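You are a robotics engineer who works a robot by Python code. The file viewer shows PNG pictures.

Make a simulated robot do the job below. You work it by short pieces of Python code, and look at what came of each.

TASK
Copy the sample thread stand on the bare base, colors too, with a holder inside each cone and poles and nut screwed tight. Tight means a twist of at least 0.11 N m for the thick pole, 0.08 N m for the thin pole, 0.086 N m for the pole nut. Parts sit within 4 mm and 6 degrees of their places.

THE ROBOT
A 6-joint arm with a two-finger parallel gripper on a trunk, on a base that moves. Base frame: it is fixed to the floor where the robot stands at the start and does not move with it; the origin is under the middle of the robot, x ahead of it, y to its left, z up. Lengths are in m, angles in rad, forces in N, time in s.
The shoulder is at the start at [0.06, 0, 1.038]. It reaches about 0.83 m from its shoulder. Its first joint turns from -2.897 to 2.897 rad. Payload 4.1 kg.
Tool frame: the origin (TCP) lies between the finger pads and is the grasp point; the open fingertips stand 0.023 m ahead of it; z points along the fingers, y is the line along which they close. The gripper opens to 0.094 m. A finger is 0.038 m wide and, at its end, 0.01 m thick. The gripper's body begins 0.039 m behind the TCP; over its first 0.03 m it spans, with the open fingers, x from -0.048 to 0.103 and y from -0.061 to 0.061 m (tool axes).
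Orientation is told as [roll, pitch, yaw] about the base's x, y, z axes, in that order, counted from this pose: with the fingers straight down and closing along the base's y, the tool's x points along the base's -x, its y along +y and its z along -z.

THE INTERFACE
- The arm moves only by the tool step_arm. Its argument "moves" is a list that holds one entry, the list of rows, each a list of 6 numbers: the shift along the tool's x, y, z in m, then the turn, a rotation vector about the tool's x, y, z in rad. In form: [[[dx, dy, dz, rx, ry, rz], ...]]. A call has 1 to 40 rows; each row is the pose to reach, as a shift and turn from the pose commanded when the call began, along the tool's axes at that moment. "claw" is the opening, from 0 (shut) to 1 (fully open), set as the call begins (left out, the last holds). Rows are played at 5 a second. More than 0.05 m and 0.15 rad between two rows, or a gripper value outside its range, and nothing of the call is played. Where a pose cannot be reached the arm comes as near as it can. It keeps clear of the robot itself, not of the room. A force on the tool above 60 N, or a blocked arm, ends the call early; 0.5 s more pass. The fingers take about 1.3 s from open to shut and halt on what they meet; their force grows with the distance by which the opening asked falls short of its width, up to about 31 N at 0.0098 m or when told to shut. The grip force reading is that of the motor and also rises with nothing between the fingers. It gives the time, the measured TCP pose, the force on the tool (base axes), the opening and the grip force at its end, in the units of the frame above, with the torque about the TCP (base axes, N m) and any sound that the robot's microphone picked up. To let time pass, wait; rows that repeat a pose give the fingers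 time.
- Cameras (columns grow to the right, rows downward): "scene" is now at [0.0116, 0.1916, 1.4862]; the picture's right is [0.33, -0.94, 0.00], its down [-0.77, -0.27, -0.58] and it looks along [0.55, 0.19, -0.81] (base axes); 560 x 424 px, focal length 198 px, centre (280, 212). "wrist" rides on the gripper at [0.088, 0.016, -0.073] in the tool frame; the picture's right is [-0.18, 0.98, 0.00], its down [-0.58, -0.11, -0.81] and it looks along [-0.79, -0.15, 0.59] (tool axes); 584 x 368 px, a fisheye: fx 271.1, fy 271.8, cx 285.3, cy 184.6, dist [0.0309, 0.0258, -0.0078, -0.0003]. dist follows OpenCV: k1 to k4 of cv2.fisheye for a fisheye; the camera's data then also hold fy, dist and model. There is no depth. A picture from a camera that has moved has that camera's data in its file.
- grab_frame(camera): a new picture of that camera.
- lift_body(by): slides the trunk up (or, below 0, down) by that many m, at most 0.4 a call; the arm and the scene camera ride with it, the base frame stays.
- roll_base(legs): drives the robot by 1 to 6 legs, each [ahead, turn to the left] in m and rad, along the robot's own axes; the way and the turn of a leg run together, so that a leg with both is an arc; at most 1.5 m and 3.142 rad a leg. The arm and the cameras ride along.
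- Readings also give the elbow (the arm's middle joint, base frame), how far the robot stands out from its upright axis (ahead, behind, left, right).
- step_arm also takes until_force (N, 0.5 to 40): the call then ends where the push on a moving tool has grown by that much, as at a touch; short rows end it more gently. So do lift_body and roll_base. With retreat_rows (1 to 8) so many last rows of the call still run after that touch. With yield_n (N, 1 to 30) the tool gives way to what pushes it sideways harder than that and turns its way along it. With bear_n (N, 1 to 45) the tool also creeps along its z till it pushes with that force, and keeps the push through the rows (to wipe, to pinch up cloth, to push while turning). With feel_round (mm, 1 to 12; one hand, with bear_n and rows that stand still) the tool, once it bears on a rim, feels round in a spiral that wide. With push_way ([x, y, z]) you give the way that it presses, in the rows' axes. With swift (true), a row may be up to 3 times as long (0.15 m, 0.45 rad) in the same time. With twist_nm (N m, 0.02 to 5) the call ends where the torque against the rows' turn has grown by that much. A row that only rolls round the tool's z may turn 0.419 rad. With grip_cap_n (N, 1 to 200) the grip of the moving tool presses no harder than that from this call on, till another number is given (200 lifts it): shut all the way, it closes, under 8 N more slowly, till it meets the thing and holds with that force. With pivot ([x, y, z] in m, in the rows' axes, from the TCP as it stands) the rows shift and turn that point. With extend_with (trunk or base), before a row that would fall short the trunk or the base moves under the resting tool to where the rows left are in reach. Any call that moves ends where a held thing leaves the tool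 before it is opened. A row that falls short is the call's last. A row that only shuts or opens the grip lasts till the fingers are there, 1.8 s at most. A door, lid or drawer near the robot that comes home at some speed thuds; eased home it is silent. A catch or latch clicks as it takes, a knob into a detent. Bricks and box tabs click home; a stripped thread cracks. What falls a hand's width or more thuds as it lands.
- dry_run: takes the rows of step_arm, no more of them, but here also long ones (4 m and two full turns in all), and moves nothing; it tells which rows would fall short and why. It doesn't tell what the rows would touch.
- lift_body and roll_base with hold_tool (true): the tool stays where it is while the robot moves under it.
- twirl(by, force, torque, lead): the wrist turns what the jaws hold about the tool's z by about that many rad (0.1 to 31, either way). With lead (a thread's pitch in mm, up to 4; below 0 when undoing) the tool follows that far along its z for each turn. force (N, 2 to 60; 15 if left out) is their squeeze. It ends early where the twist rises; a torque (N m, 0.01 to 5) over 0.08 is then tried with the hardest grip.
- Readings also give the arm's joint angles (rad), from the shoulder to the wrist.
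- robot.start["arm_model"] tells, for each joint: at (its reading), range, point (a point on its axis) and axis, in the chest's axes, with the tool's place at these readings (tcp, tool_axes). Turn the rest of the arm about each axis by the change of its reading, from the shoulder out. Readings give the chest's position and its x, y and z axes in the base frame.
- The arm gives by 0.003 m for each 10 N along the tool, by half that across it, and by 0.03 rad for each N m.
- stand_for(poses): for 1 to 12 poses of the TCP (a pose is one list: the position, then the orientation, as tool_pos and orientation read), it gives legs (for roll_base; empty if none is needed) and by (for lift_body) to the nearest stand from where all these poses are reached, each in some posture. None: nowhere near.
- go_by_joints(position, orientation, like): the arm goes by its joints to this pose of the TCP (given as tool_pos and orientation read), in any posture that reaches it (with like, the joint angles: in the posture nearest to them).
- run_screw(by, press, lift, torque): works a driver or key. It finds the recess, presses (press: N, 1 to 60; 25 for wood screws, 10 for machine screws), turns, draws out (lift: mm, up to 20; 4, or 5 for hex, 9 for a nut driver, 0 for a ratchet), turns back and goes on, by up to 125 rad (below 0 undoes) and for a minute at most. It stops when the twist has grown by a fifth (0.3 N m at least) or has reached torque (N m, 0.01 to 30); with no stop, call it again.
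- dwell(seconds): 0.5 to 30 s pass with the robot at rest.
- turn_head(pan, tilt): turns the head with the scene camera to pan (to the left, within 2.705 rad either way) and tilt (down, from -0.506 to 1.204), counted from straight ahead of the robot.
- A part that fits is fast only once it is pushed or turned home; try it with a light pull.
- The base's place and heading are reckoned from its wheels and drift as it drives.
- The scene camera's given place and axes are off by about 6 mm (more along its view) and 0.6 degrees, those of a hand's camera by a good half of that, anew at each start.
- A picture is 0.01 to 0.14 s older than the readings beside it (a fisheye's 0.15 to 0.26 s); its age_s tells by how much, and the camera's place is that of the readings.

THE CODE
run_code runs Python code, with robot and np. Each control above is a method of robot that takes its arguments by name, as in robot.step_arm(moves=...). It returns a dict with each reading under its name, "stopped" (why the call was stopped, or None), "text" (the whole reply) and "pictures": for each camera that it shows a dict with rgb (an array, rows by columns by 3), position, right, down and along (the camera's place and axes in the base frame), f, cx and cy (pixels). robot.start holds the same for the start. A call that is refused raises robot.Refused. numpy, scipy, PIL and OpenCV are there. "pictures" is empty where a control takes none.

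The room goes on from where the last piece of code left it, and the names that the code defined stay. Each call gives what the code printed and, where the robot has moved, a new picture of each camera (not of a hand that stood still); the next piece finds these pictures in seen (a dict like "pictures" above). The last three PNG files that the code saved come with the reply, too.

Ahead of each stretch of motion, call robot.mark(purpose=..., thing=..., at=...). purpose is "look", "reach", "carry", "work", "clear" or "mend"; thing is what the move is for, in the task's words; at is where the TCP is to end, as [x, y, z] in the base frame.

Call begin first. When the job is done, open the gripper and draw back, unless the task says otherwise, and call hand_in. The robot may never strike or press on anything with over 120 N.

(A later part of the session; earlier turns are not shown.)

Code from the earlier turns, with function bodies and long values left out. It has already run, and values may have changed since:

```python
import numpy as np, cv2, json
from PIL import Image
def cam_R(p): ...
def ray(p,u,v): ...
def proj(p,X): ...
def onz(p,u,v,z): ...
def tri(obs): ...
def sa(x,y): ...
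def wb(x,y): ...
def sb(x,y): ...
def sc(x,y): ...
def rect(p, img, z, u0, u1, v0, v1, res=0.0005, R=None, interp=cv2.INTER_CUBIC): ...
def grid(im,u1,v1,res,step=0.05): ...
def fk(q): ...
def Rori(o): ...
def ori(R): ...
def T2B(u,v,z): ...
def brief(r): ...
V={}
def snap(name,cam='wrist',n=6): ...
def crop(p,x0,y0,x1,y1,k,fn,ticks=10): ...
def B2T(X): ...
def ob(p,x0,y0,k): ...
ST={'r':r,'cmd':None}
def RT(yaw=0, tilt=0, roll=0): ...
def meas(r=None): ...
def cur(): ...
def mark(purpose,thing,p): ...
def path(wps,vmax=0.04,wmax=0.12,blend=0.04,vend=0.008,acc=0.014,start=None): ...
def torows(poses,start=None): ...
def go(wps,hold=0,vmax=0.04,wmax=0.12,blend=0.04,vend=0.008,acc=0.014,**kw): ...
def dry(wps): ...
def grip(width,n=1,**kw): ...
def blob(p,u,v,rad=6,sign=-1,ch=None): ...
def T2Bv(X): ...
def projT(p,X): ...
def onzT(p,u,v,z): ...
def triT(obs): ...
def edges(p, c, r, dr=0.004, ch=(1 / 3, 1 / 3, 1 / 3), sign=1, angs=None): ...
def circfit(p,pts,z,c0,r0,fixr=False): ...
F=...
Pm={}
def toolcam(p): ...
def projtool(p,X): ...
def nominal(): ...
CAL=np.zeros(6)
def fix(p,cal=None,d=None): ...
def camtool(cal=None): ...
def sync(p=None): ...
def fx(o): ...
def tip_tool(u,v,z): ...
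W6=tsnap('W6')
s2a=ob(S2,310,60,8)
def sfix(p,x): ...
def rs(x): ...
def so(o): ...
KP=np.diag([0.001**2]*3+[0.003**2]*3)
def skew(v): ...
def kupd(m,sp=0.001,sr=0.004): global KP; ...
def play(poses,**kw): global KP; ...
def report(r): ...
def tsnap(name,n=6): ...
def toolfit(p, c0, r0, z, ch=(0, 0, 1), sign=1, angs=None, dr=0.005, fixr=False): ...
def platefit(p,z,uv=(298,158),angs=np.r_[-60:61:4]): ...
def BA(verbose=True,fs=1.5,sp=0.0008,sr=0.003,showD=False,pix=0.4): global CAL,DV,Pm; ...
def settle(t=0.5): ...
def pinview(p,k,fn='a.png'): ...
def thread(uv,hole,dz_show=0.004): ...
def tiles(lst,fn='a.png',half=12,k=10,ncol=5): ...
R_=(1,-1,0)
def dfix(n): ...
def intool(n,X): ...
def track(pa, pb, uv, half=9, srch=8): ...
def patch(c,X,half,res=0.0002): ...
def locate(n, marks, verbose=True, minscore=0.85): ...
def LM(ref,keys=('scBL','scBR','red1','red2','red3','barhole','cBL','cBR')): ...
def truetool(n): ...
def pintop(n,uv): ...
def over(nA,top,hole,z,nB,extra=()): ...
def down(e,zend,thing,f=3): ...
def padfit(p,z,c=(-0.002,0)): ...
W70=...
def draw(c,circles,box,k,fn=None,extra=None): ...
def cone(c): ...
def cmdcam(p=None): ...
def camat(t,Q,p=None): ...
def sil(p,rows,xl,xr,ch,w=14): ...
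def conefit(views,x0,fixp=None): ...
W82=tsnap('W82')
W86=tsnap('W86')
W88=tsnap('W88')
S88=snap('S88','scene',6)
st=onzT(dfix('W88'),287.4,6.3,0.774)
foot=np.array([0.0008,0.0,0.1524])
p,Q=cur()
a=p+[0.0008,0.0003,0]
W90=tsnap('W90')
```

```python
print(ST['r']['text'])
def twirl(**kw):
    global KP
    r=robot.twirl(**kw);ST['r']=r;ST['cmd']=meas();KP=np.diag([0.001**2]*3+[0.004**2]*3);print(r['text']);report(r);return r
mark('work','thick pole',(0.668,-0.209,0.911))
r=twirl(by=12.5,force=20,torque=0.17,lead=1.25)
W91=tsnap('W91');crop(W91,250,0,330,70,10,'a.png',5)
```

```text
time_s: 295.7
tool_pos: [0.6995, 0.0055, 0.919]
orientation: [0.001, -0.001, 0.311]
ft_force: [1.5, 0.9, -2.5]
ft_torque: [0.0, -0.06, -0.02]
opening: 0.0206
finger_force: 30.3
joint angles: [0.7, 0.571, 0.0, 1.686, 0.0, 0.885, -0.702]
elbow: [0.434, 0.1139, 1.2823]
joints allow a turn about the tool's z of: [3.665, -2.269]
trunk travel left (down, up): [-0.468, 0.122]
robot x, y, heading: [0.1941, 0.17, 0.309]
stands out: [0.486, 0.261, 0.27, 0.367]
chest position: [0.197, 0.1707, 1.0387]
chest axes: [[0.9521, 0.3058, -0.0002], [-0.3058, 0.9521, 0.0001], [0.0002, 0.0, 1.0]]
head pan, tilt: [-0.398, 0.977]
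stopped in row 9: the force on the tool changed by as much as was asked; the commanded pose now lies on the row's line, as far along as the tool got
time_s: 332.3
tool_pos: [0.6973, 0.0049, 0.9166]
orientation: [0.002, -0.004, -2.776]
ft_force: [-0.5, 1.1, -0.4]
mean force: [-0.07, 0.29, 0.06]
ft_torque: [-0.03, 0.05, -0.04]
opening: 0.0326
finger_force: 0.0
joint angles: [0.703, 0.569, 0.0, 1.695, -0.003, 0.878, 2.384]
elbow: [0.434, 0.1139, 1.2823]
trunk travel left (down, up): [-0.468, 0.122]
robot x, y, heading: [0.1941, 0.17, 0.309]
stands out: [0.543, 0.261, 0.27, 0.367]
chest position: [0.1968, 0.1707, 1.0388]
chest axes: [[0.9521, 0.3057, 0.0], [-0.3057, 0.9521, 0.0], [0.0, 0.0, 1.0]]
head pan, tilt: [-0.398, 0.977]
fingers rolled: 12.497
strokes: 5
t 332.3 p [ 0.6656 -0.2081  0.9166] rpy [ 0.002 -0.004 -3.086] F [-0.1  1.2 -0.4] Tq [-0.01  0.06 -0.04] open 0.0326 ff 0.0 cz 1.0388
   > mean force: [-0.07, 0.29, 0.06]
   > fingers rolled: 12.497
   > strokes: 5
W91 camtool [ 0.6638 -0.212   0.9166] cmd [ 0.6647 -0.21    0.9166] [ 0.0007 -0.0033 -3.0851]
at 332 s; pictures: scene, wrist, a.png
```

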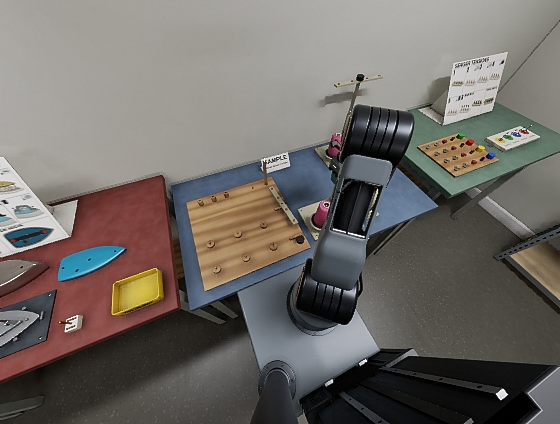

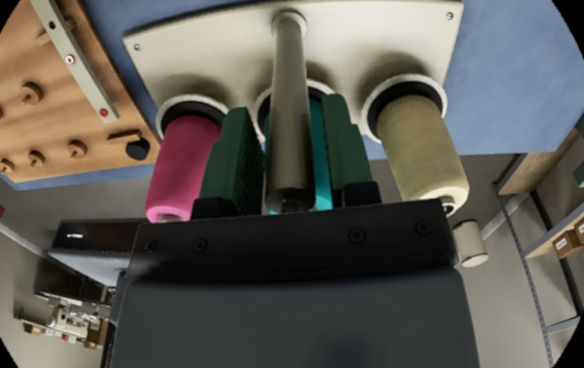

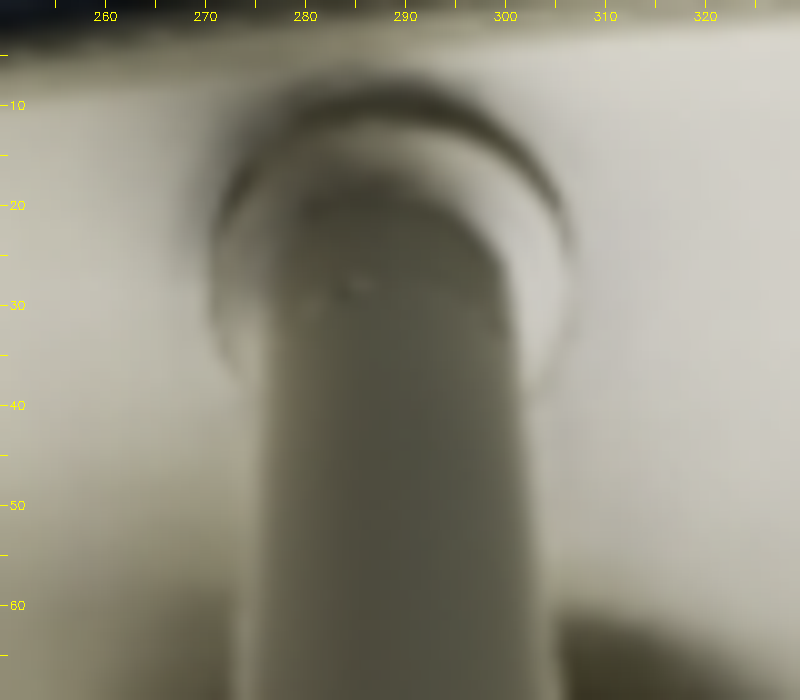

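```python
c=fix(W91);L=[(k,W91,projT(c,Pm[k])) for k in('scBL','scBR','red1','red2','barhole','cBL','cBR')]
tiles(L,ncol=4,half=14,k=9)
a=crop(W90,255,160,325,220,8,'b.png',5);b=crop(W91,255,160,325,220,8,'b.png',5);Image.fromarray(np.clip(np.hstack([a,b])*2.0,0,255).astype(np.uint8)).save('b.png')
```

```text
at 332 s; pictures: a.png, b.png
```

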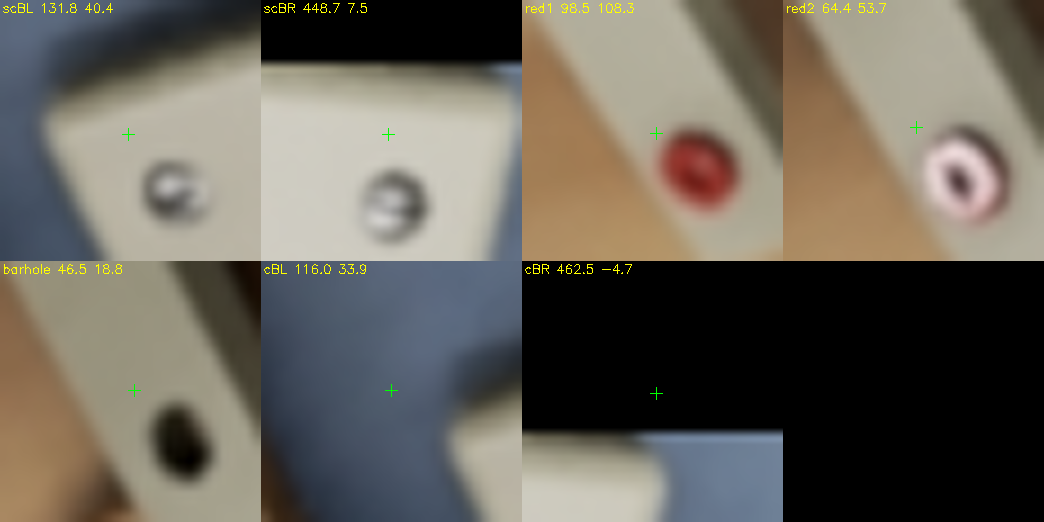

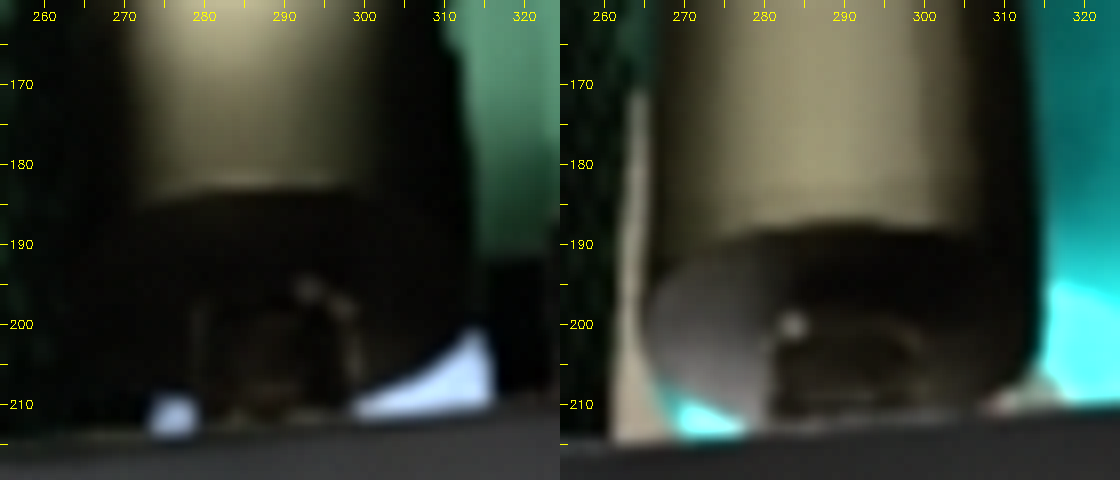

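```python
CAL_old=CAL.copy();Pm_old={k:v.copy() for k,v in Pm.items()};DV_old=dict(DV)
F['scBL'].append((W91,137.2,46.8));F['scBR'].append((W91,449.3,15.5));F['red1'].append(blob(W91,103.3,112.3,7,1,R_));F['red2'].append((W91,69.8,59.3));F['barhole'].append(blob(W91,51.6,24.6,7))
for n in('W47','W64','W65','W70','W58','W42','W90','W89'):
    c=dfix(n)
    for k in('red1','red2','red3','barhole','scBL','scBR'):
        uv=projT(c,Pm[k])
        if not(8<uv[0]<575 and 8<uv[1]<200): continue
        try: b=blob(V[n],uv[0],uv[1],6,1,R_) if k.startswith('red') else blob(V[n],uv[0],uv[1],5 if k=='barhole' else 4)
        except Exception: continue
        if np.hypot(b[1]-uv[0],b[2]-uv[1])<(0.8 if k[:2]!='sc' else 1.3): F[k].append(b)
o=BA(False,showD=True,sp=0.0012)
print(CAL_old)
for k in('bossL','bossM','bossR','scBL','scBR','topM','red1','red4','barhole','trayBR','w1'):print(k,Pm[k],Pm[k]-Pm_old[k])
print('foot',tip_tool(288.5,15.7,0.1524)-[0.0103,0.0018,0],'top',tip_tool(287,183,-0.0153)-[0.0103,0.0018,0])
print('now foot',tip_tool(287.5,19,0.1524)-[0.0103,0.0018,0],'top',tip_tool(289,187.3,-0.0153)-[0.0103,0.0018,0])
```

```text
CAL [-0.001   0.0003 -0.0024  0.0091 -0.0001  0.0009] sd [0.0008 0.0004 0.0009 0.0017 0.003  0.0016] rms 0.5247551208586064
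W1 [ 0.6321 -0.0622  1.0323] D mm [-0.2 -1.2 -0.3] mrad [-0.4 -0.1  0.5] 20 age 0.219
W2 [0.7752 0.216  0.9536] D mm [-0.8 -0.7 -0.5] mrad [3.3 1.2 0.9] 14 age 0.21
W4 [0.8922 0.3522 0.8727] D mm [0.3 0.3 0.1] mrad [-0.9 -0.8  0.1] 6 age 0.233
W5 [ 0.5919 -0.1602  0.9396] D mm [-1.7  2.2  0.2] mrad [-1.5 -1.  -1.7] 15 age 0.224
W14 [ 0.5826 -0.0992  0.904 ] D mm [-0.1 -0.4 -2.9] mrad [ 0.7 -2.1 -2.2] 10 age 0.235
W16 [0.7644 0.1568 0.7954] D mm [-1.  -0.2 -1.5] mrad [ 1.7  0.1 -1.2] 5 age 0.213
W3 [0.8846 0.3531 0.9309] D mm [-1.  -0.   1.1] mrad [ 1.2 -0.6 -1.3] 7 age 0.213
W10 [0.8919 0.2922 0.9315] D mm [ 2.9 -0.2  0.3] mrad [ 0.1 -0.4  0.2] 5 age 0.235
W13 [0.8929 0.2304 0.8764] D mm [0.5 1.5 0.5] mrad [ 0.1 -0.7  0.2] 5 age 0.21
W28 [ 0.609  -0.2094  0.9283] D mm [1.9 0.3 0.5] mrad [-1.1 -0.9  0.7] 8 age 0.211
W30 [ 0.5591 -0.2061  0.923 ] D mm [ 0.7 -1.3  0.8] mrad [ 1.4 -1.   0.5] 7 age 0.213
W47 [ 0.6254 -0.2093  0.9228] D mm [0.4 0.1 1.1] mrad [-0.2  1.9  0.7] 5 age 0.209
W64 [ 0.6034 -0.2088  0.932 ] D mm [-0.  -0.1  0.6] mrad [0.5 0.8 0.1] 6 age 0.217
W65 [ 0.5885 -0.209   0.9265] D mm [ 0.4  0.5 -0.1] mrad [ 0.1  1.2 -0.9] 6 age 0.236
W70 [ 0.5974 -0.0988  0.9295] D mm [ 0.3 -0.4 -0.1] mrad [ 0.7 -0.1 -0.8] 5 age 0.231
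W90 [ 0.668  -0.2093  0.9192] D mm [-0.4  0.2  0.5] mrad [ 0.3  0.4 -0.8] 5 age 0.234
W89 [ 0.6691 -0.208   0.9322] D mm [ 1.2 -0.9  0.9] mrad [1.3 1.8 0.5] 5 age 0.221
W91 [ 0.6638 -0.212   0.9166] D mm [ 5.  -1.1 -0. ] mrad [1.  2.3 1.1] 5 age 0.23
W6 [ 0.5852 -0.326   0.8992] D mm [ 0.5  0.3 -0.8] mrad [-2.5 -0.5 -0.1] 5 age 0.211
W11 [ 0.5811 -0.2102  0.9041] D mm [-0.7  0.4 -0.3] mrad [-0.4  0.4  0.5] 6 age 0.23
W12 [ 0.5832 -0.2083  0.8775] D mm [ 0.3 -0.1 -0.2] mrad [-0.6  0.   1.1] 4 age 0.227
W23 [ 0.6102 -0.3189  0.9284] D mm [-1.1 -0.2 -1.2] mrad [0.1 1.2 1.7] 4 age 0.211
W58 [ 0.5977 -0.3191  0.9277] D mm [0.7 0.1 0.1] mrad [-0.7  1.  -0.1] 3 age 0.235
W42 [ 0.618  -0.3179  0.9199] D mm [-0.4 -0.5 -0.2] mrad [-0.3 -1.5  0.9] 2 age 0.228
W15 [ 0.5834 -0.0988  0.8797] D mm [-0.  -0.  -0.3] mrad [-0.5 -0.2  0.6] 2 age 0.234
[-0.0014  0.0003 -0.0014  0.0089 -0.0031  0.001 ]
bossL [ 0.5809 -0.0992  0.7739] [-0.0009 -0.0001  0.0013]
bossM [ 0.5799 -0.2087  0.7741] [-0.0009  0.      0.0012]
bossR [ 0.5789 -0.3178  0.7741] [-0.0009  0.0001  0.0012]
scBL [ 0.6775 -0.0598  0.7517] [-0.0011 -0.0002  0.0012]
scBR [ 0.6745 -0.3594  0.7518] [-0.0011  0.0001  0.0012]
topM [ 0.5809 -0.2087  0.8959] [-0.0006  0.      0.0012]
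red1 [0.6264 0.0035 0.7787] [-0.0006  0.0001  0.0007]
red4 [0.8451 0.0179 0.7579] [-0.0012 -0.0002  0.0006]
barhole [0.7354 0.0107 0.766 ] [-0.0011 -0.0002  0.0009]
trayBR [ 0.9274 -0.0132  0.7473] [-0.0012 -0.0001  0.0004]
w1 [0.8093 0.3007 0.7544] [-0.0011 -0.0001  0.0006]
foot [ 0.0017 -0.0001  0.1524] top [-0.0022 -0.0016 -0.0153]
now foot [-0.0011 -0.0014  0.1524] top [-0.0051 -0.0014 -0.0153]
at 332 s; pictures: none, as the robot has not moved
```

```python
a=crop(W90,255,0,325,110,8,'b.png',5);b=crop(W91,255,0,325,110,8,'b.png',5);Image.fromarray(np.hstack([a,b])).save('a.png')
for p_,rows in((W90,range(48,92,6)),(W91,range(36,76,5))):
    for row in rows:
        g=p_['rgb'].astype(float)[row-1:row+2].mean(0);d=np.linalg.norm(np.gradient(g,axis=0),axis=1)
        out=[]
        for lo,hi in((268,280),(298,311)):
            seg=d[lo:hi];i=np.argmax(seg);w=np.clip(seg-0.6*seg[i],0,None)*(abs(np.arange(len(seg))-i)<3);out.append(lo+(w*np.arange(len(seg))).sum()/w.sum())
        ct=camtool();o1,d1=ray(ct,out[0],row);o2,d2=ray(ct,out[1],row)
        a1=np.arctan2(d1[1],-d1[0]);a2=np.arctan2(d2[1],-d2[0]);D=0.0105/np.sin(abs(a2-a1)/2);am_=(a1+a2)/2
        print(row,np.round(out,1),'axis',(o1[:2]+D*np.array([-np.cos(am_),np.sin(am_)])).round(4))
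```

```text
48 [273.5 302.7] axis [ 0.0014 -0.0005]
54 [273.  302.5] axis [-0.0011 -0.0013]
60 [272.5 303.1] axis [-0.0013 -0.0013]
66 [271.7 303.6] axis [-0.0008 -0.0013]
72 [271.5 304.5] axis [-0.0006 -0.001 ]
78 [270.6 304.9] axis [-0.0003 -0.0011]
84 [270.4 305.7] axis [-0.0004 -0.001 ]
90 [269.9 306.2] axis [-0.0008 -0.001 ]
36 [276.4 301.3] axis [-0.0052 -0.0011]
41 [276.2 301.5] axis [-0.0072 -0.0015]
46 [275.8 302.1] axis [-0.007  -0.0014]
51 [275.9 302.5] axis [-0.0089 -0.0016]
56 [276.  302.9] axis [-0.0112 -0.0018]
61 [273.4 302.4] axis [-0.0067 -0.0022]
66 [272.9 305.5] axis [0.001  0.0001]
71 [272.6 306. ] axis [0.0005 0.    ]
at 332 s; pictures: b.png, a.png
```

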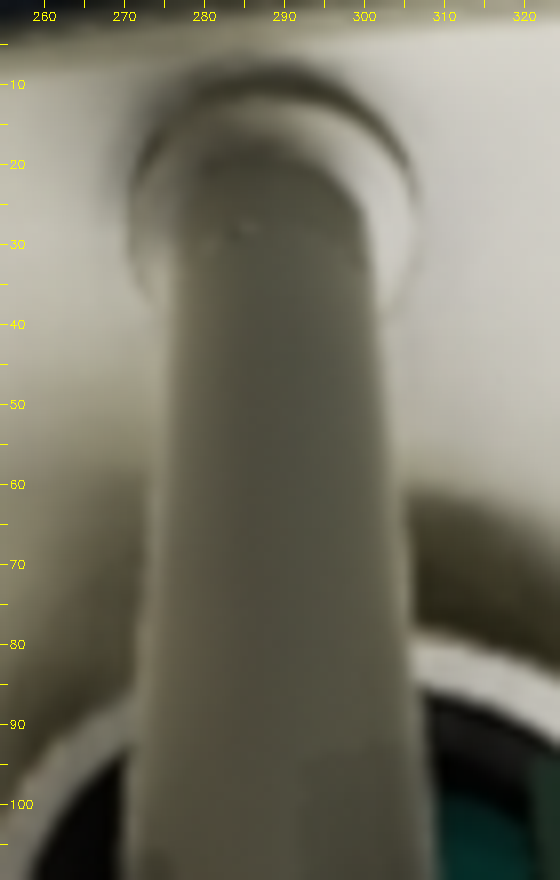

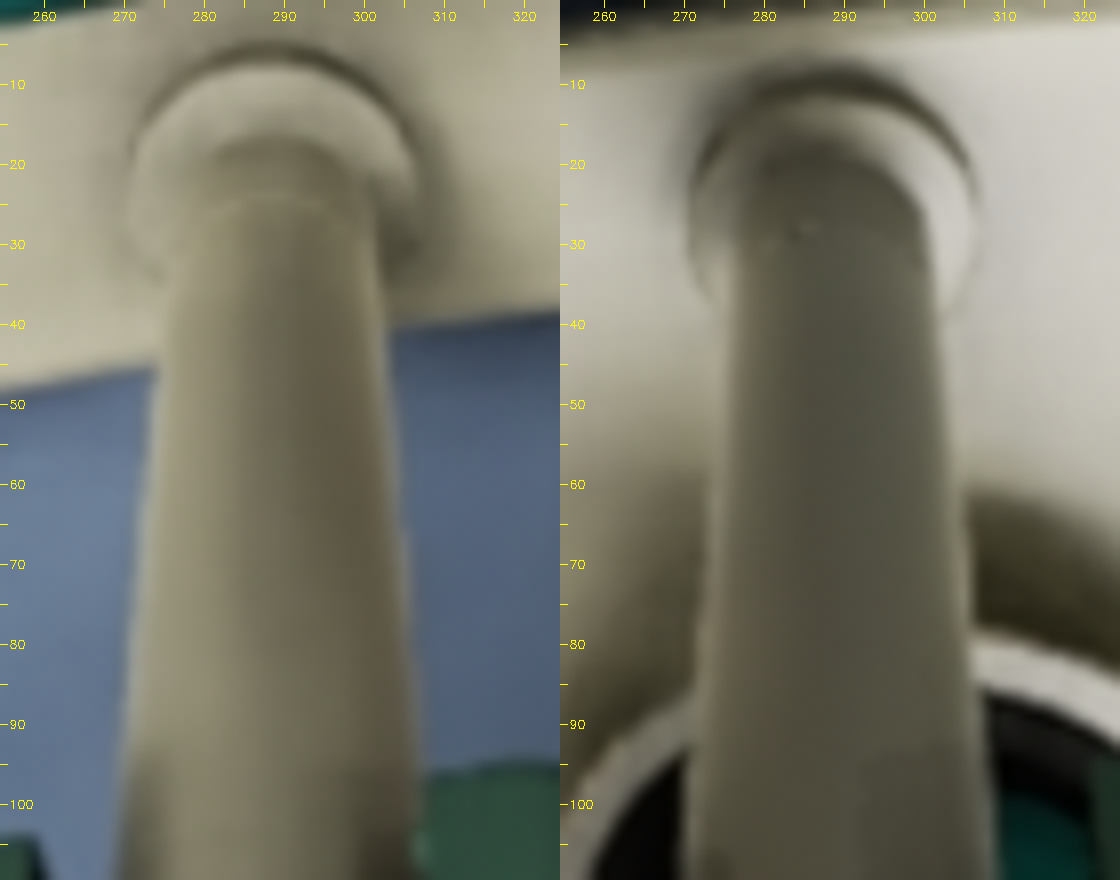

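```python
r=twirl(by=31,force=20,torque=0.17,lead=1.25)
W92=tsnap('W92');a=crop(W92,250,0,330,70,8,'a.png',5);b=crop(W92,250,150,330,220,8,'a.png',5);Image.fromarray(np.hstack([a,np.clip(b*1.8,0,255).astype(np.uint8)])).save('a.png')
```

```text
time_s: 383.0
tool_pos: [0.6968, 0.0048, 0.9132]
orientation: [-0.002, -0.006, -1.797]
ft_force: [0.4, 0.8, 0.2]
mean force: [0.09, 0.01, 0.38]
ft_torque: [0.01, 0.01, -0.02]
opening: 0.0326
finger_force: 0.1
joint angles: [0.703, 0.576, 0.0, 1.698, -0.007, 0.866, 1.408]
elbow: [0.4365, 0.1092, 1.281]
trunk travel left (down, up): [-0.468, 0.122]
robot x, y, heading: [0.1941, 0.17, 0.309]
stands out: [0.512, 0.261, 0.27, 0.366]
chest position: [0.1968, 0.1707, 1.0388]
chest axes: [[0.9521, 0.3057, 0.0], [-0.3057, 0.9521, 0.0], [0.0, 0.0, 1.0]]
head pan, tilt: [-0.398, 0.977]
fingers rolled: 11.868
strokes: 6
stopped: the twist at the wrist rose to the torque asked for
t 383.0 p [ 0.6651 -0.208   0.9132] rpy [-0.002 -0.006 -2.107] F [0.6 0.6 0.2] Tq [ 0.01  0.01 -0.02] open 0.0326 ff 0.1 cz 1.0388
   > mean force: [0.09, 0.01, 0.38]
   > fingers rolled: 11.868
   > strokes: 6
   > stopped: the twist at the wrist rose to the torque asked for
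W92 camtool [ 0.6645 -0.212   0.9138] cmd [ 0.6648 -0.21    0.9135] [-0.0015 -0.0057 -2.107 ]
at 383 s; pictures: scene, wrist, a.png
```

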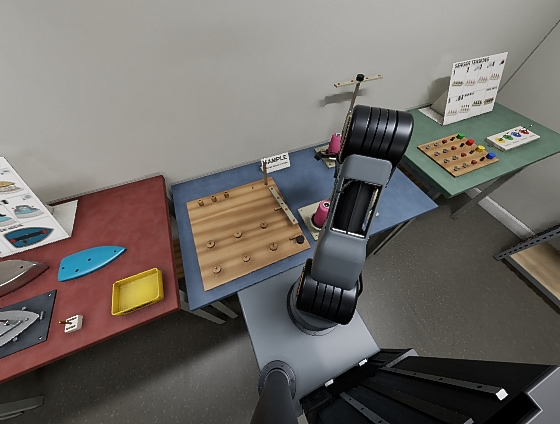

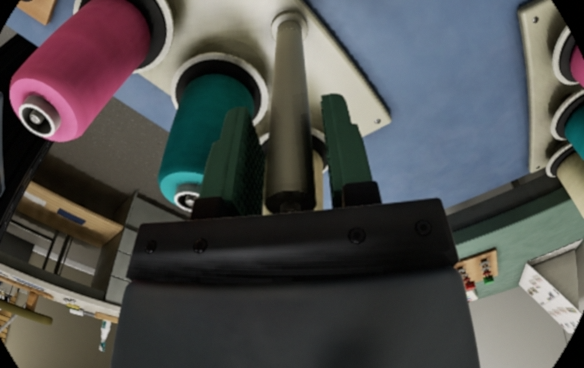

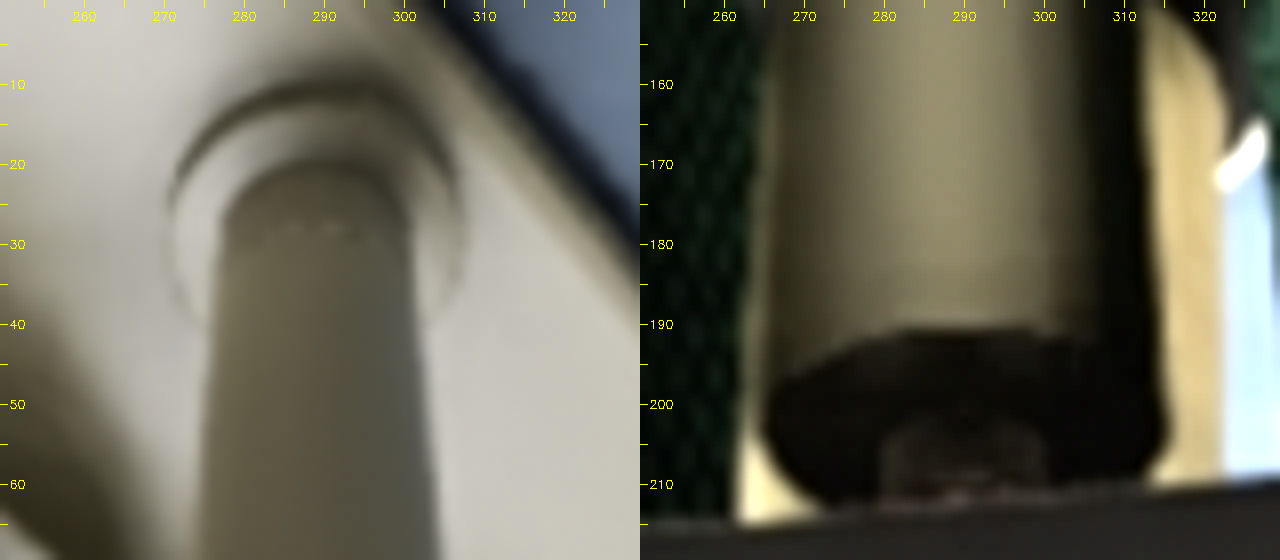

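```python
a=crop(W82,55,265,115,368,8,'a.png',5);b=crop(V['W2'],0,200,60,303,8,'a.png',5);c_=crop(W86,0,125,60,228,8,'a.png',5);Image.fromarray(np.hstack([a,b,c_])).save('a.png')
a=crop(W6,395,75,440,120,12,'b.png',5);b=crop(W70,185,80,230,125,12,'b.png',5);Image.fromarray(np.hstack([a,b])).save('b.png')
S92=snap('S92','scene',8);crop(S92,300,60,400,160,10,'c.png')
```

```text
at 383 s; pictures: a.png, b.png, c.png
```

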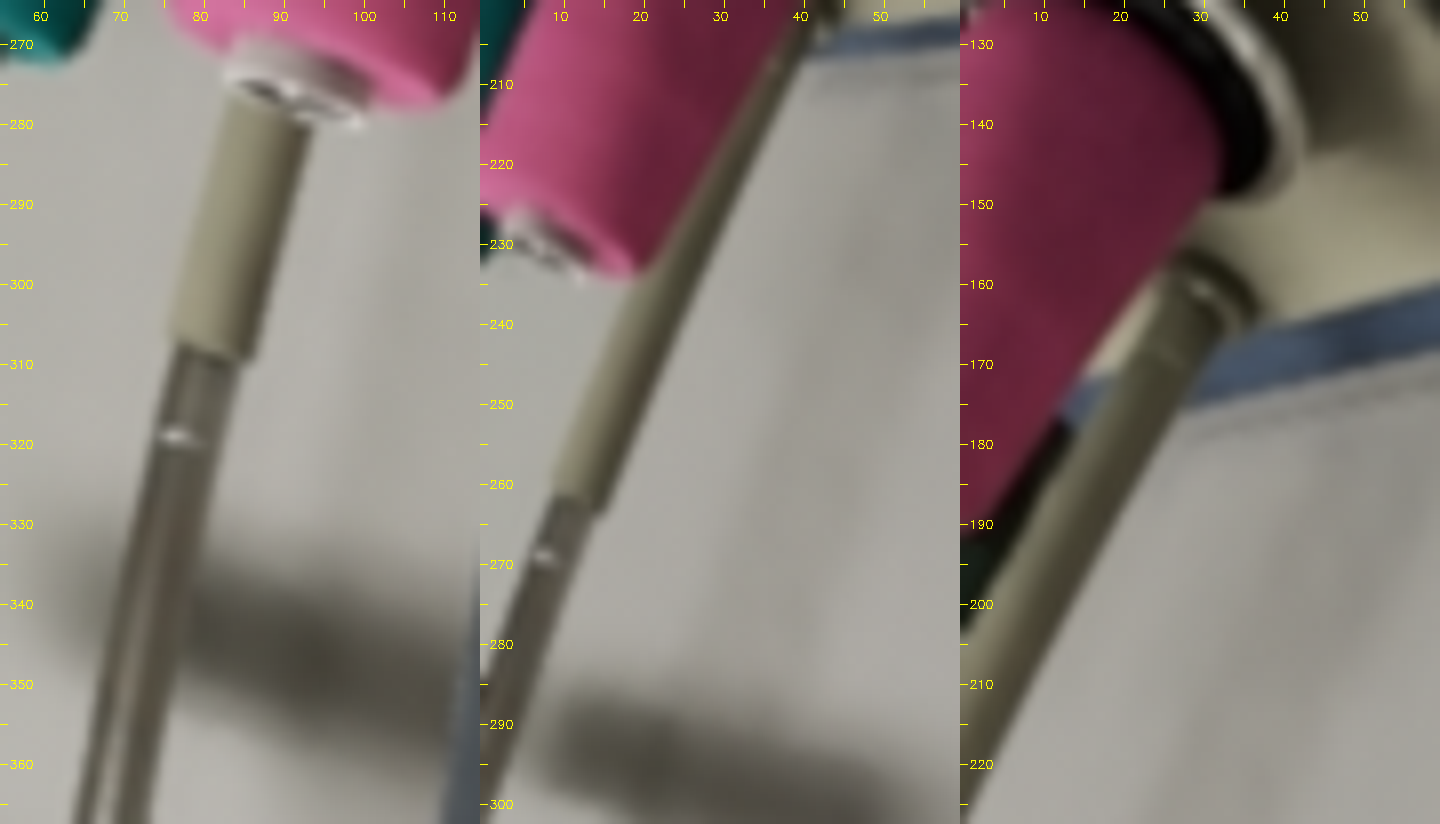

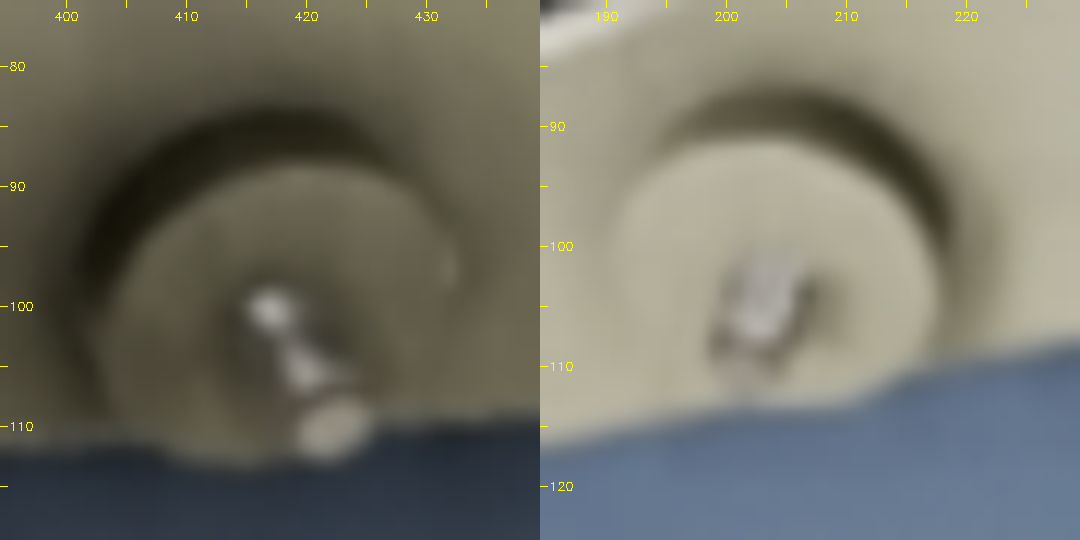

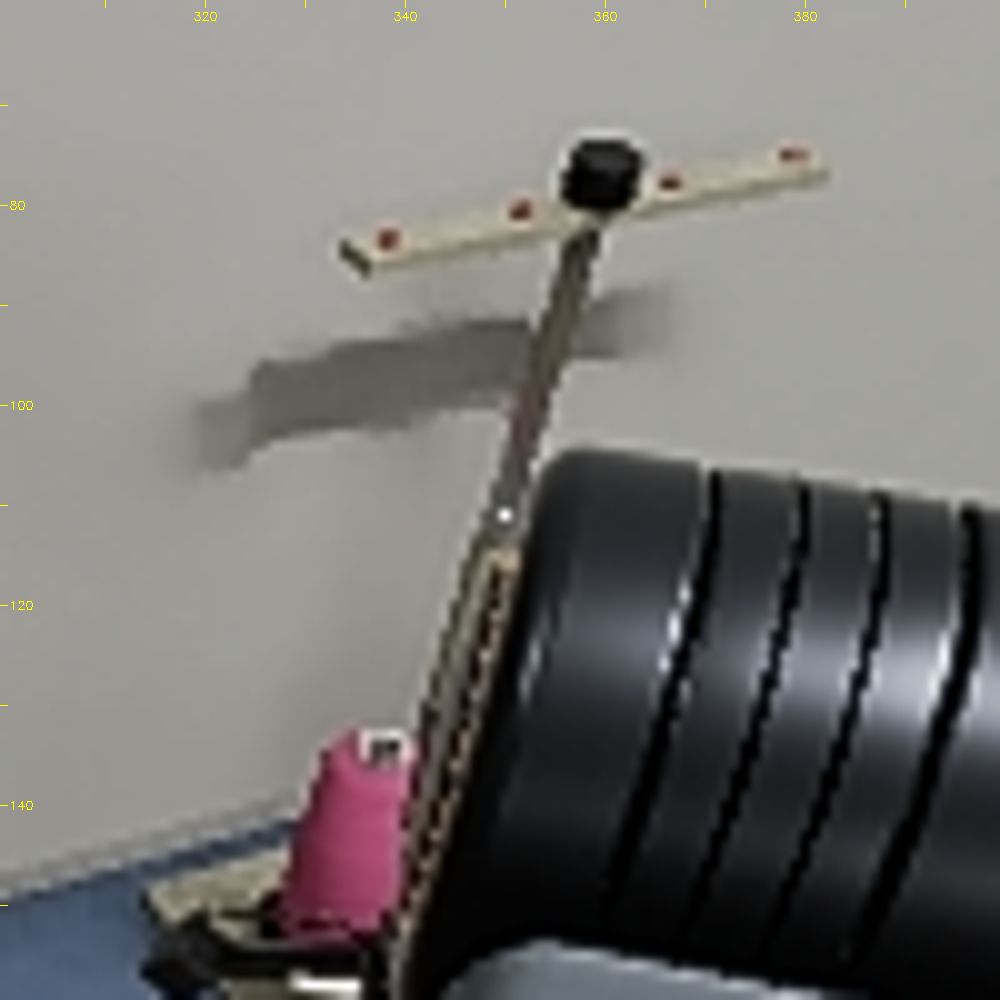

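```python
c82=camat((0.7644,-0.0846,0.8895),RT(),W82)
print('sample shoulder',triT([(c82,81,308.7),(dfix('W2'),12,262.3),so(s2a(312,436))]))
print('sample pink top',triT([(c82,91.5,276.8),(dfix('W2'),7.5,231),so(s2a(228,601))]))
print('boss top',triT([(dfix('W6'),417.3,100.8),(dfix('W70'),204,102.3),(dfix('W42'),406.5,61.3)]))
print('stud top',triT([(dfix('W6'),422.2,110.2),(dfix('W70'),201.2,110.3),(dfix('W42'),411.3,69)]))
print('thick on tray',triT([(dfix('W13'),51.2,253),(dfix('W10'),42.3,183.5),(c82,526,264)]), Pm['trayBR'],Pm['cBL'])
for n,uv in(('W13',(143.5,63.3)),('W10',(123,55.7))):
    pass
a=draw(dfix('W13'),[((0.8912,0.101,z),0.0105,c_) for z,c_ in((0.748,(0,255,0)),(0.752,(255,0,0)))],(120,50,170,100),12)
b=draw(dfix('W6'),[((0.667,-0.2093,z),0.0158,c_) for z,c_ in((0.7495,(0,255,0)),(0.758,(255,0,0)),(0.762,(0,0,255)))],(392,72,442,122),12)
Image.fromarray(np.hstack([a,b])).save('a.png')
```

```text
sample shoulder (array([ 1.0161, -0.4877,  0.9291]), array([0.0013, 0.0014, 0.0002]))
sample pink top (array([ 0.9284, -0.3766,  0.8939]), array([0.0008, 0.001 , 0.0007]))
boss top (array([ 0.6671, -0.2095,  0.7603]), array([0.0003, 0.    , 0.0003]))
stud top (array([ 0.6673, -0.2095,  0.775 ]), array([0.0004, 0.0002, 0.0005]))
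thick on tray (array([0.8912, 0.1007, 0.916 ]), array([0.0001, 0.0005, 0.0006])) [ 0.9274 -0.0132  0.7473] [ 0.689  -0.0451  0.7502]
at 383 s; pictures: a.png
```

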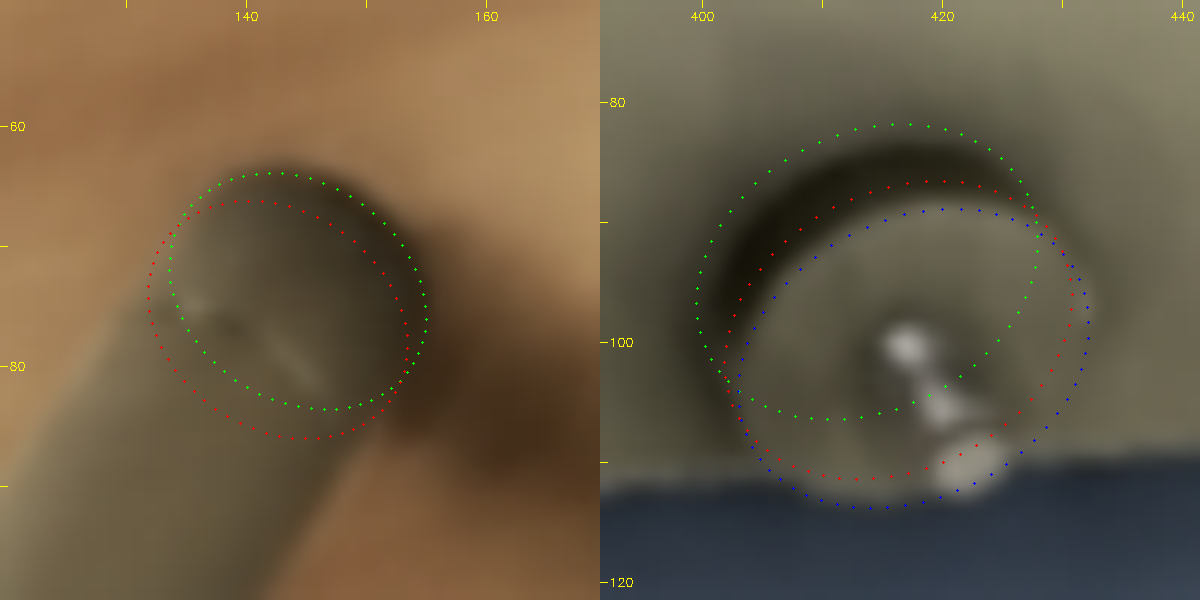

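```python
def go2(wps,**kw):
    return go(wps,**kw)
p,Q=cur();mark('clear','thick pole',p+[0,0,0.07])
mark('reach','thin pole',(0.8915,0.0318,0.88))
wp=[(p+[0,0,0.085],Q),((0.78,-0.08,1.0),RT(-1.0)),((0.8915,0.0318,0.975),RT()),((0.8915,0.0318,0.947),RT())]
go(wp,blend=0.03,vend=0.004,wmax=0.14)
settle()
W93=tsnap('W93');crop(W93,240,0,340,150,7,'a.png',5)
S93=snap('S93','scene',8);crop(S93,300,140,400,240,10,'b.png')
```

```text
t 387.6 p [0.8908 0.0341 0.9457] rpy [0.    0.001 0.005] F [-0.4  0.8 -0.5] Tq [-0.01 -0.02 -0.01] open 0.0326 ff 0.0 cz 1.0388
t 388.1 p [0.8907 0.0339 0.9461] rpy [0.    0.001 0.005] F [-0.7  0.4 -0.4] Tq [-0.02  0.01  0.05] open 0.0326 ff 0.2 cz 1.0388
   > mean force: [-0.33, -0.25, -0.24]
W93 camtool [0.8911 0.0349 0.9462] cmd [0.8908 0.034  0.9461] [-0.001   0.0007  0.0038]
at 388 s; pictures: scene, wrist, a.png, b.png
```

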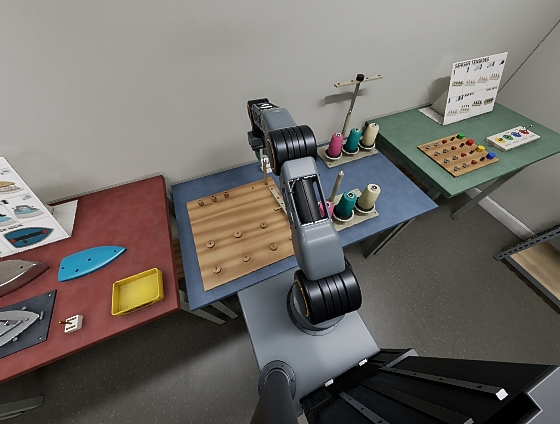

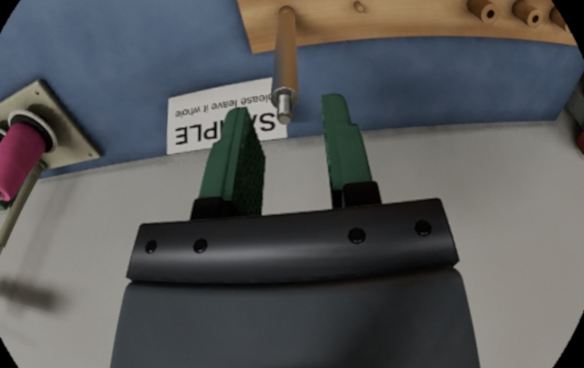

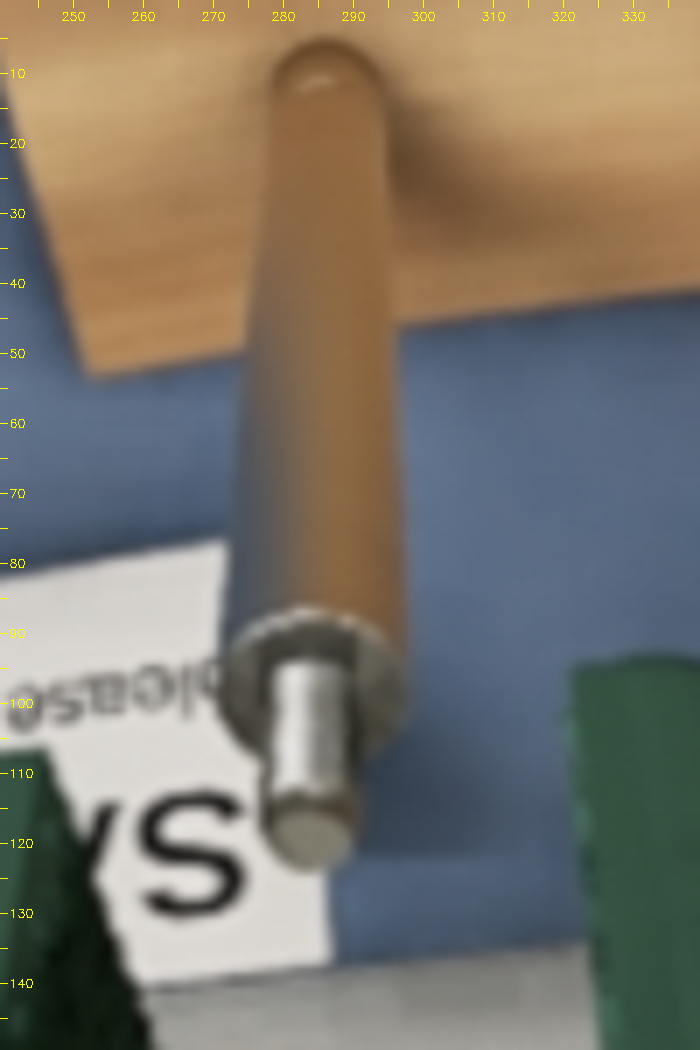

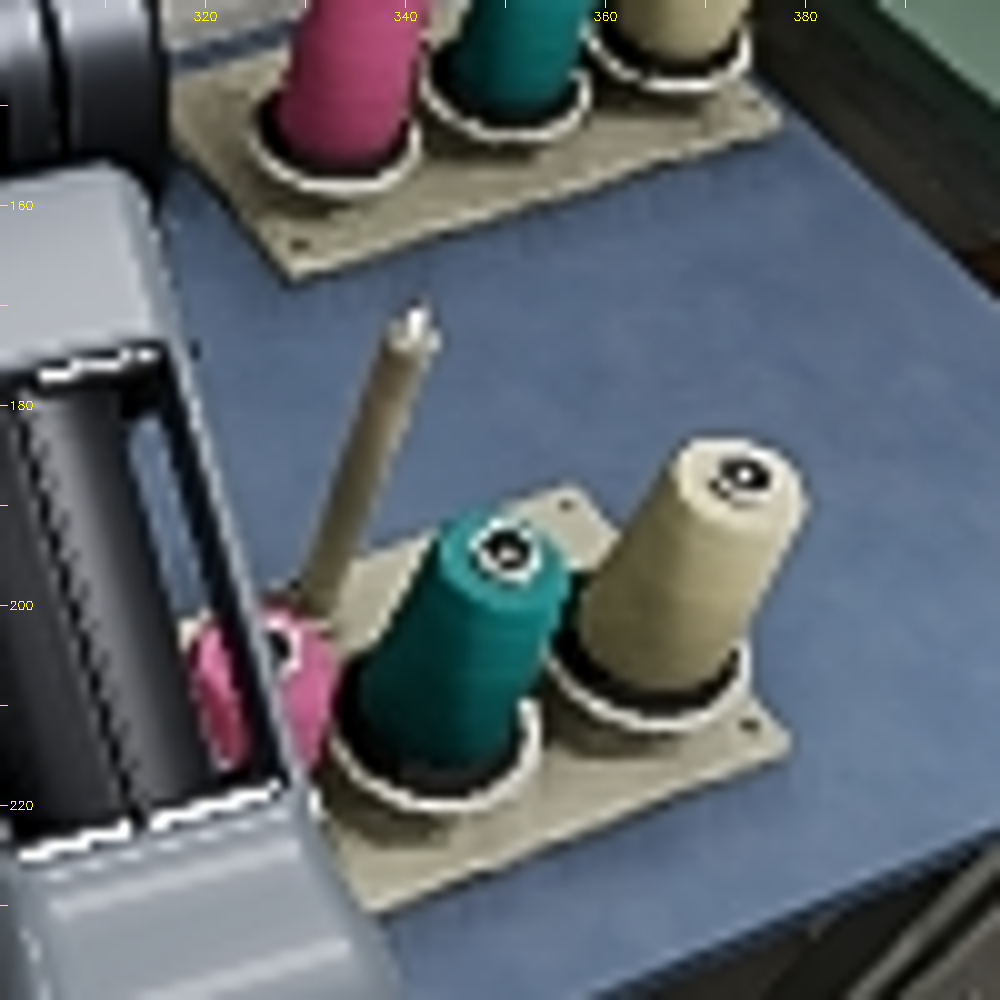

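```python
import inspect
print(cur(), meas())
```

```text
(array([0.8908, 0.034 , 0.9461]), array([[-1.    , -0.0038, -0.0007],
       [-0.0038,  1.    , -0.001 ],
       [ 0.0007, -0.001 , -1.    ]])) (array([0.8907, 0.0339, 0.9461]), array([[-1.   , -0.005, -0.001],
       [-0.005,  1.   , -0.   ],
       [ 0.001,  0.   , -1.   ]]))
at 388 s; pictures: none, as the robot has not moved
```

```python
v=tsnap('W94');s=snap('S94','scene',6)
crop(v,0,0,584,368,2,'a.png',20);crop(v,240,0,330,150,7,'b.png');crop(s,130,30,450,300,4,'c.png',20)
p,Q=cur()
for (u_,v_,z) in [(283.8,119.3,0.912),(284.3,98.3,0.896)]:
    t=tip_tool(u_,v_,p[2]-z);print(t,p+Q@t, onzT(cmdcam(),u_,v_,z))
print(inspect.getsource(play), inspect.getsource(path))
```

```text
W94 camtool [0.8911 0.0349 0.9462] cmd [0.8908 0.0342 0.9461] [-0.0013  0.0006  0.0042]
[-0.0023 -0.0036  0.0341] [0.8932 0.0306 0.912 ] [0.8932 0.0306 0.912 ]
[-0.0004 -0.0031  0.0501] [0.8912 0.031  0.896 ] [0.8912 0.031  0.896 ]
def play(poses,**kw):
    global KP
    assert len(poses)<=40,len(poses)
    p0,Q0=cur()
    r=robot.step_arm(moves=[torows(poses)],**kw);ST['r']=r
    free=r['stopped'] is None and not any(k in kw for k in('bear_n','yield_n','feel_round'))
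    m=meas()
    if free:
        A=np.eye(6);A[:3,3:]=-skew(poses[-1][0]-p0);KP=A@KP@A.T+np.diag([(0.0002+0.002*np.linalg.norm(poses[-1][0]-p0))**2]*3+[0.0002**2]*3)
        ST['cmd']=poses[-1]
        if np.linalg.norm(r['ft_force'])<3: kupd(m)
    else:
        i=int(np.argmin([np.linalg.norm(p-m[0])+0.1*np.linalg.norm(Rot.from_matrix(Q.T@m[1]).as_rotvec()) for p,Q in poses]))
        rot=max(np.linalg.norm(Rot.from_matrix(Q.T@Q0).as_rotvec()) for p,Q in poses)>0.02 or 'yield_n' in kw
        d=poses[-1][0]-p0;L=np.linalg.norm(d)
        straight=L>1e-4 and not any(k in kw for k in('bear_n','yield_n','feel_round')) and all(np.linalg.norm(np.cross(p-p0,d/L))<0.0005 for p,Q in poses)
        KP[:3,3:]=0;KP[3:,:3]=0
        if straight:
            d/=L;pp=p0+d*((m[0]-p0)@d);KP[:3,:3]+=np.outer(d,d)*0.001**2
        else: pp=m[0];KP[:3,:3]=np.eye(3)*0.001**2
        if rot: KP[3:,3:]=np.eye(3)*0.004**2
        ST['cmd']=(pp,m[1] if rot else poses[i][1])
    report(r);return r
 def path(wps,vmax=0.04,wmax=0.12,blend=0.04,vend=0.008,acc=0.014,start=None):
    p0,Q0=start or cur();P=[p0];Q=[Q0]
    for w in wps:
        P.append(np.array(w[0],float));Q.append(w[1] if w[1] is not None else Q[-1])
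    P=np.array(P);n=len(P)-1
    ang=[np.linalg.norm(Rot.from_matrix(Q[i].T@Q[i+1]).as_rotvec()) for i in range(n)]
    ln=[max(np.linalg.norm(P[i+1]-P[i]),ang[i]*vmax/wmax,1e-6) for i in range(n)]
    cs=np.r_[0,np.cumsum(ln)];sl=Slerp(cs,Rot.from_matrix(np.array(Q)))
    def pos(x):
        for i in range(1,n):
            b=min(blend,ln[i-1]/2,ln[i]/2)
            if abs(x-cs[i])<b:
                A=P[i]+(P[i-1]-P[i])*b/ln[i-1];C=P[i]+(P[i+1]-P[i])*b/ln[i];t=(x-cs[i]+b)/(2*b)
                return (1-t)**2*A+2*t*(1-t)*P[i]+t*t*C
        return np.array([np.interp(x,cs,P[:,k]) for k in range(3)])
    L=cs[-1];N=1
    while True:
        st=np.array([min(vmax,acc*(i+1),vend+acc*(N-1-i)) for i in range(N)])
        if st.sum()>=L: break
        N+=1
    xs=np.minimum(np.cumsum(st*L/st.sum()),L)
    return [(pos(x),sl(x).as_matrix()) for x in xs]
at 388 s; pictures: a.png, b.png, c.png
```

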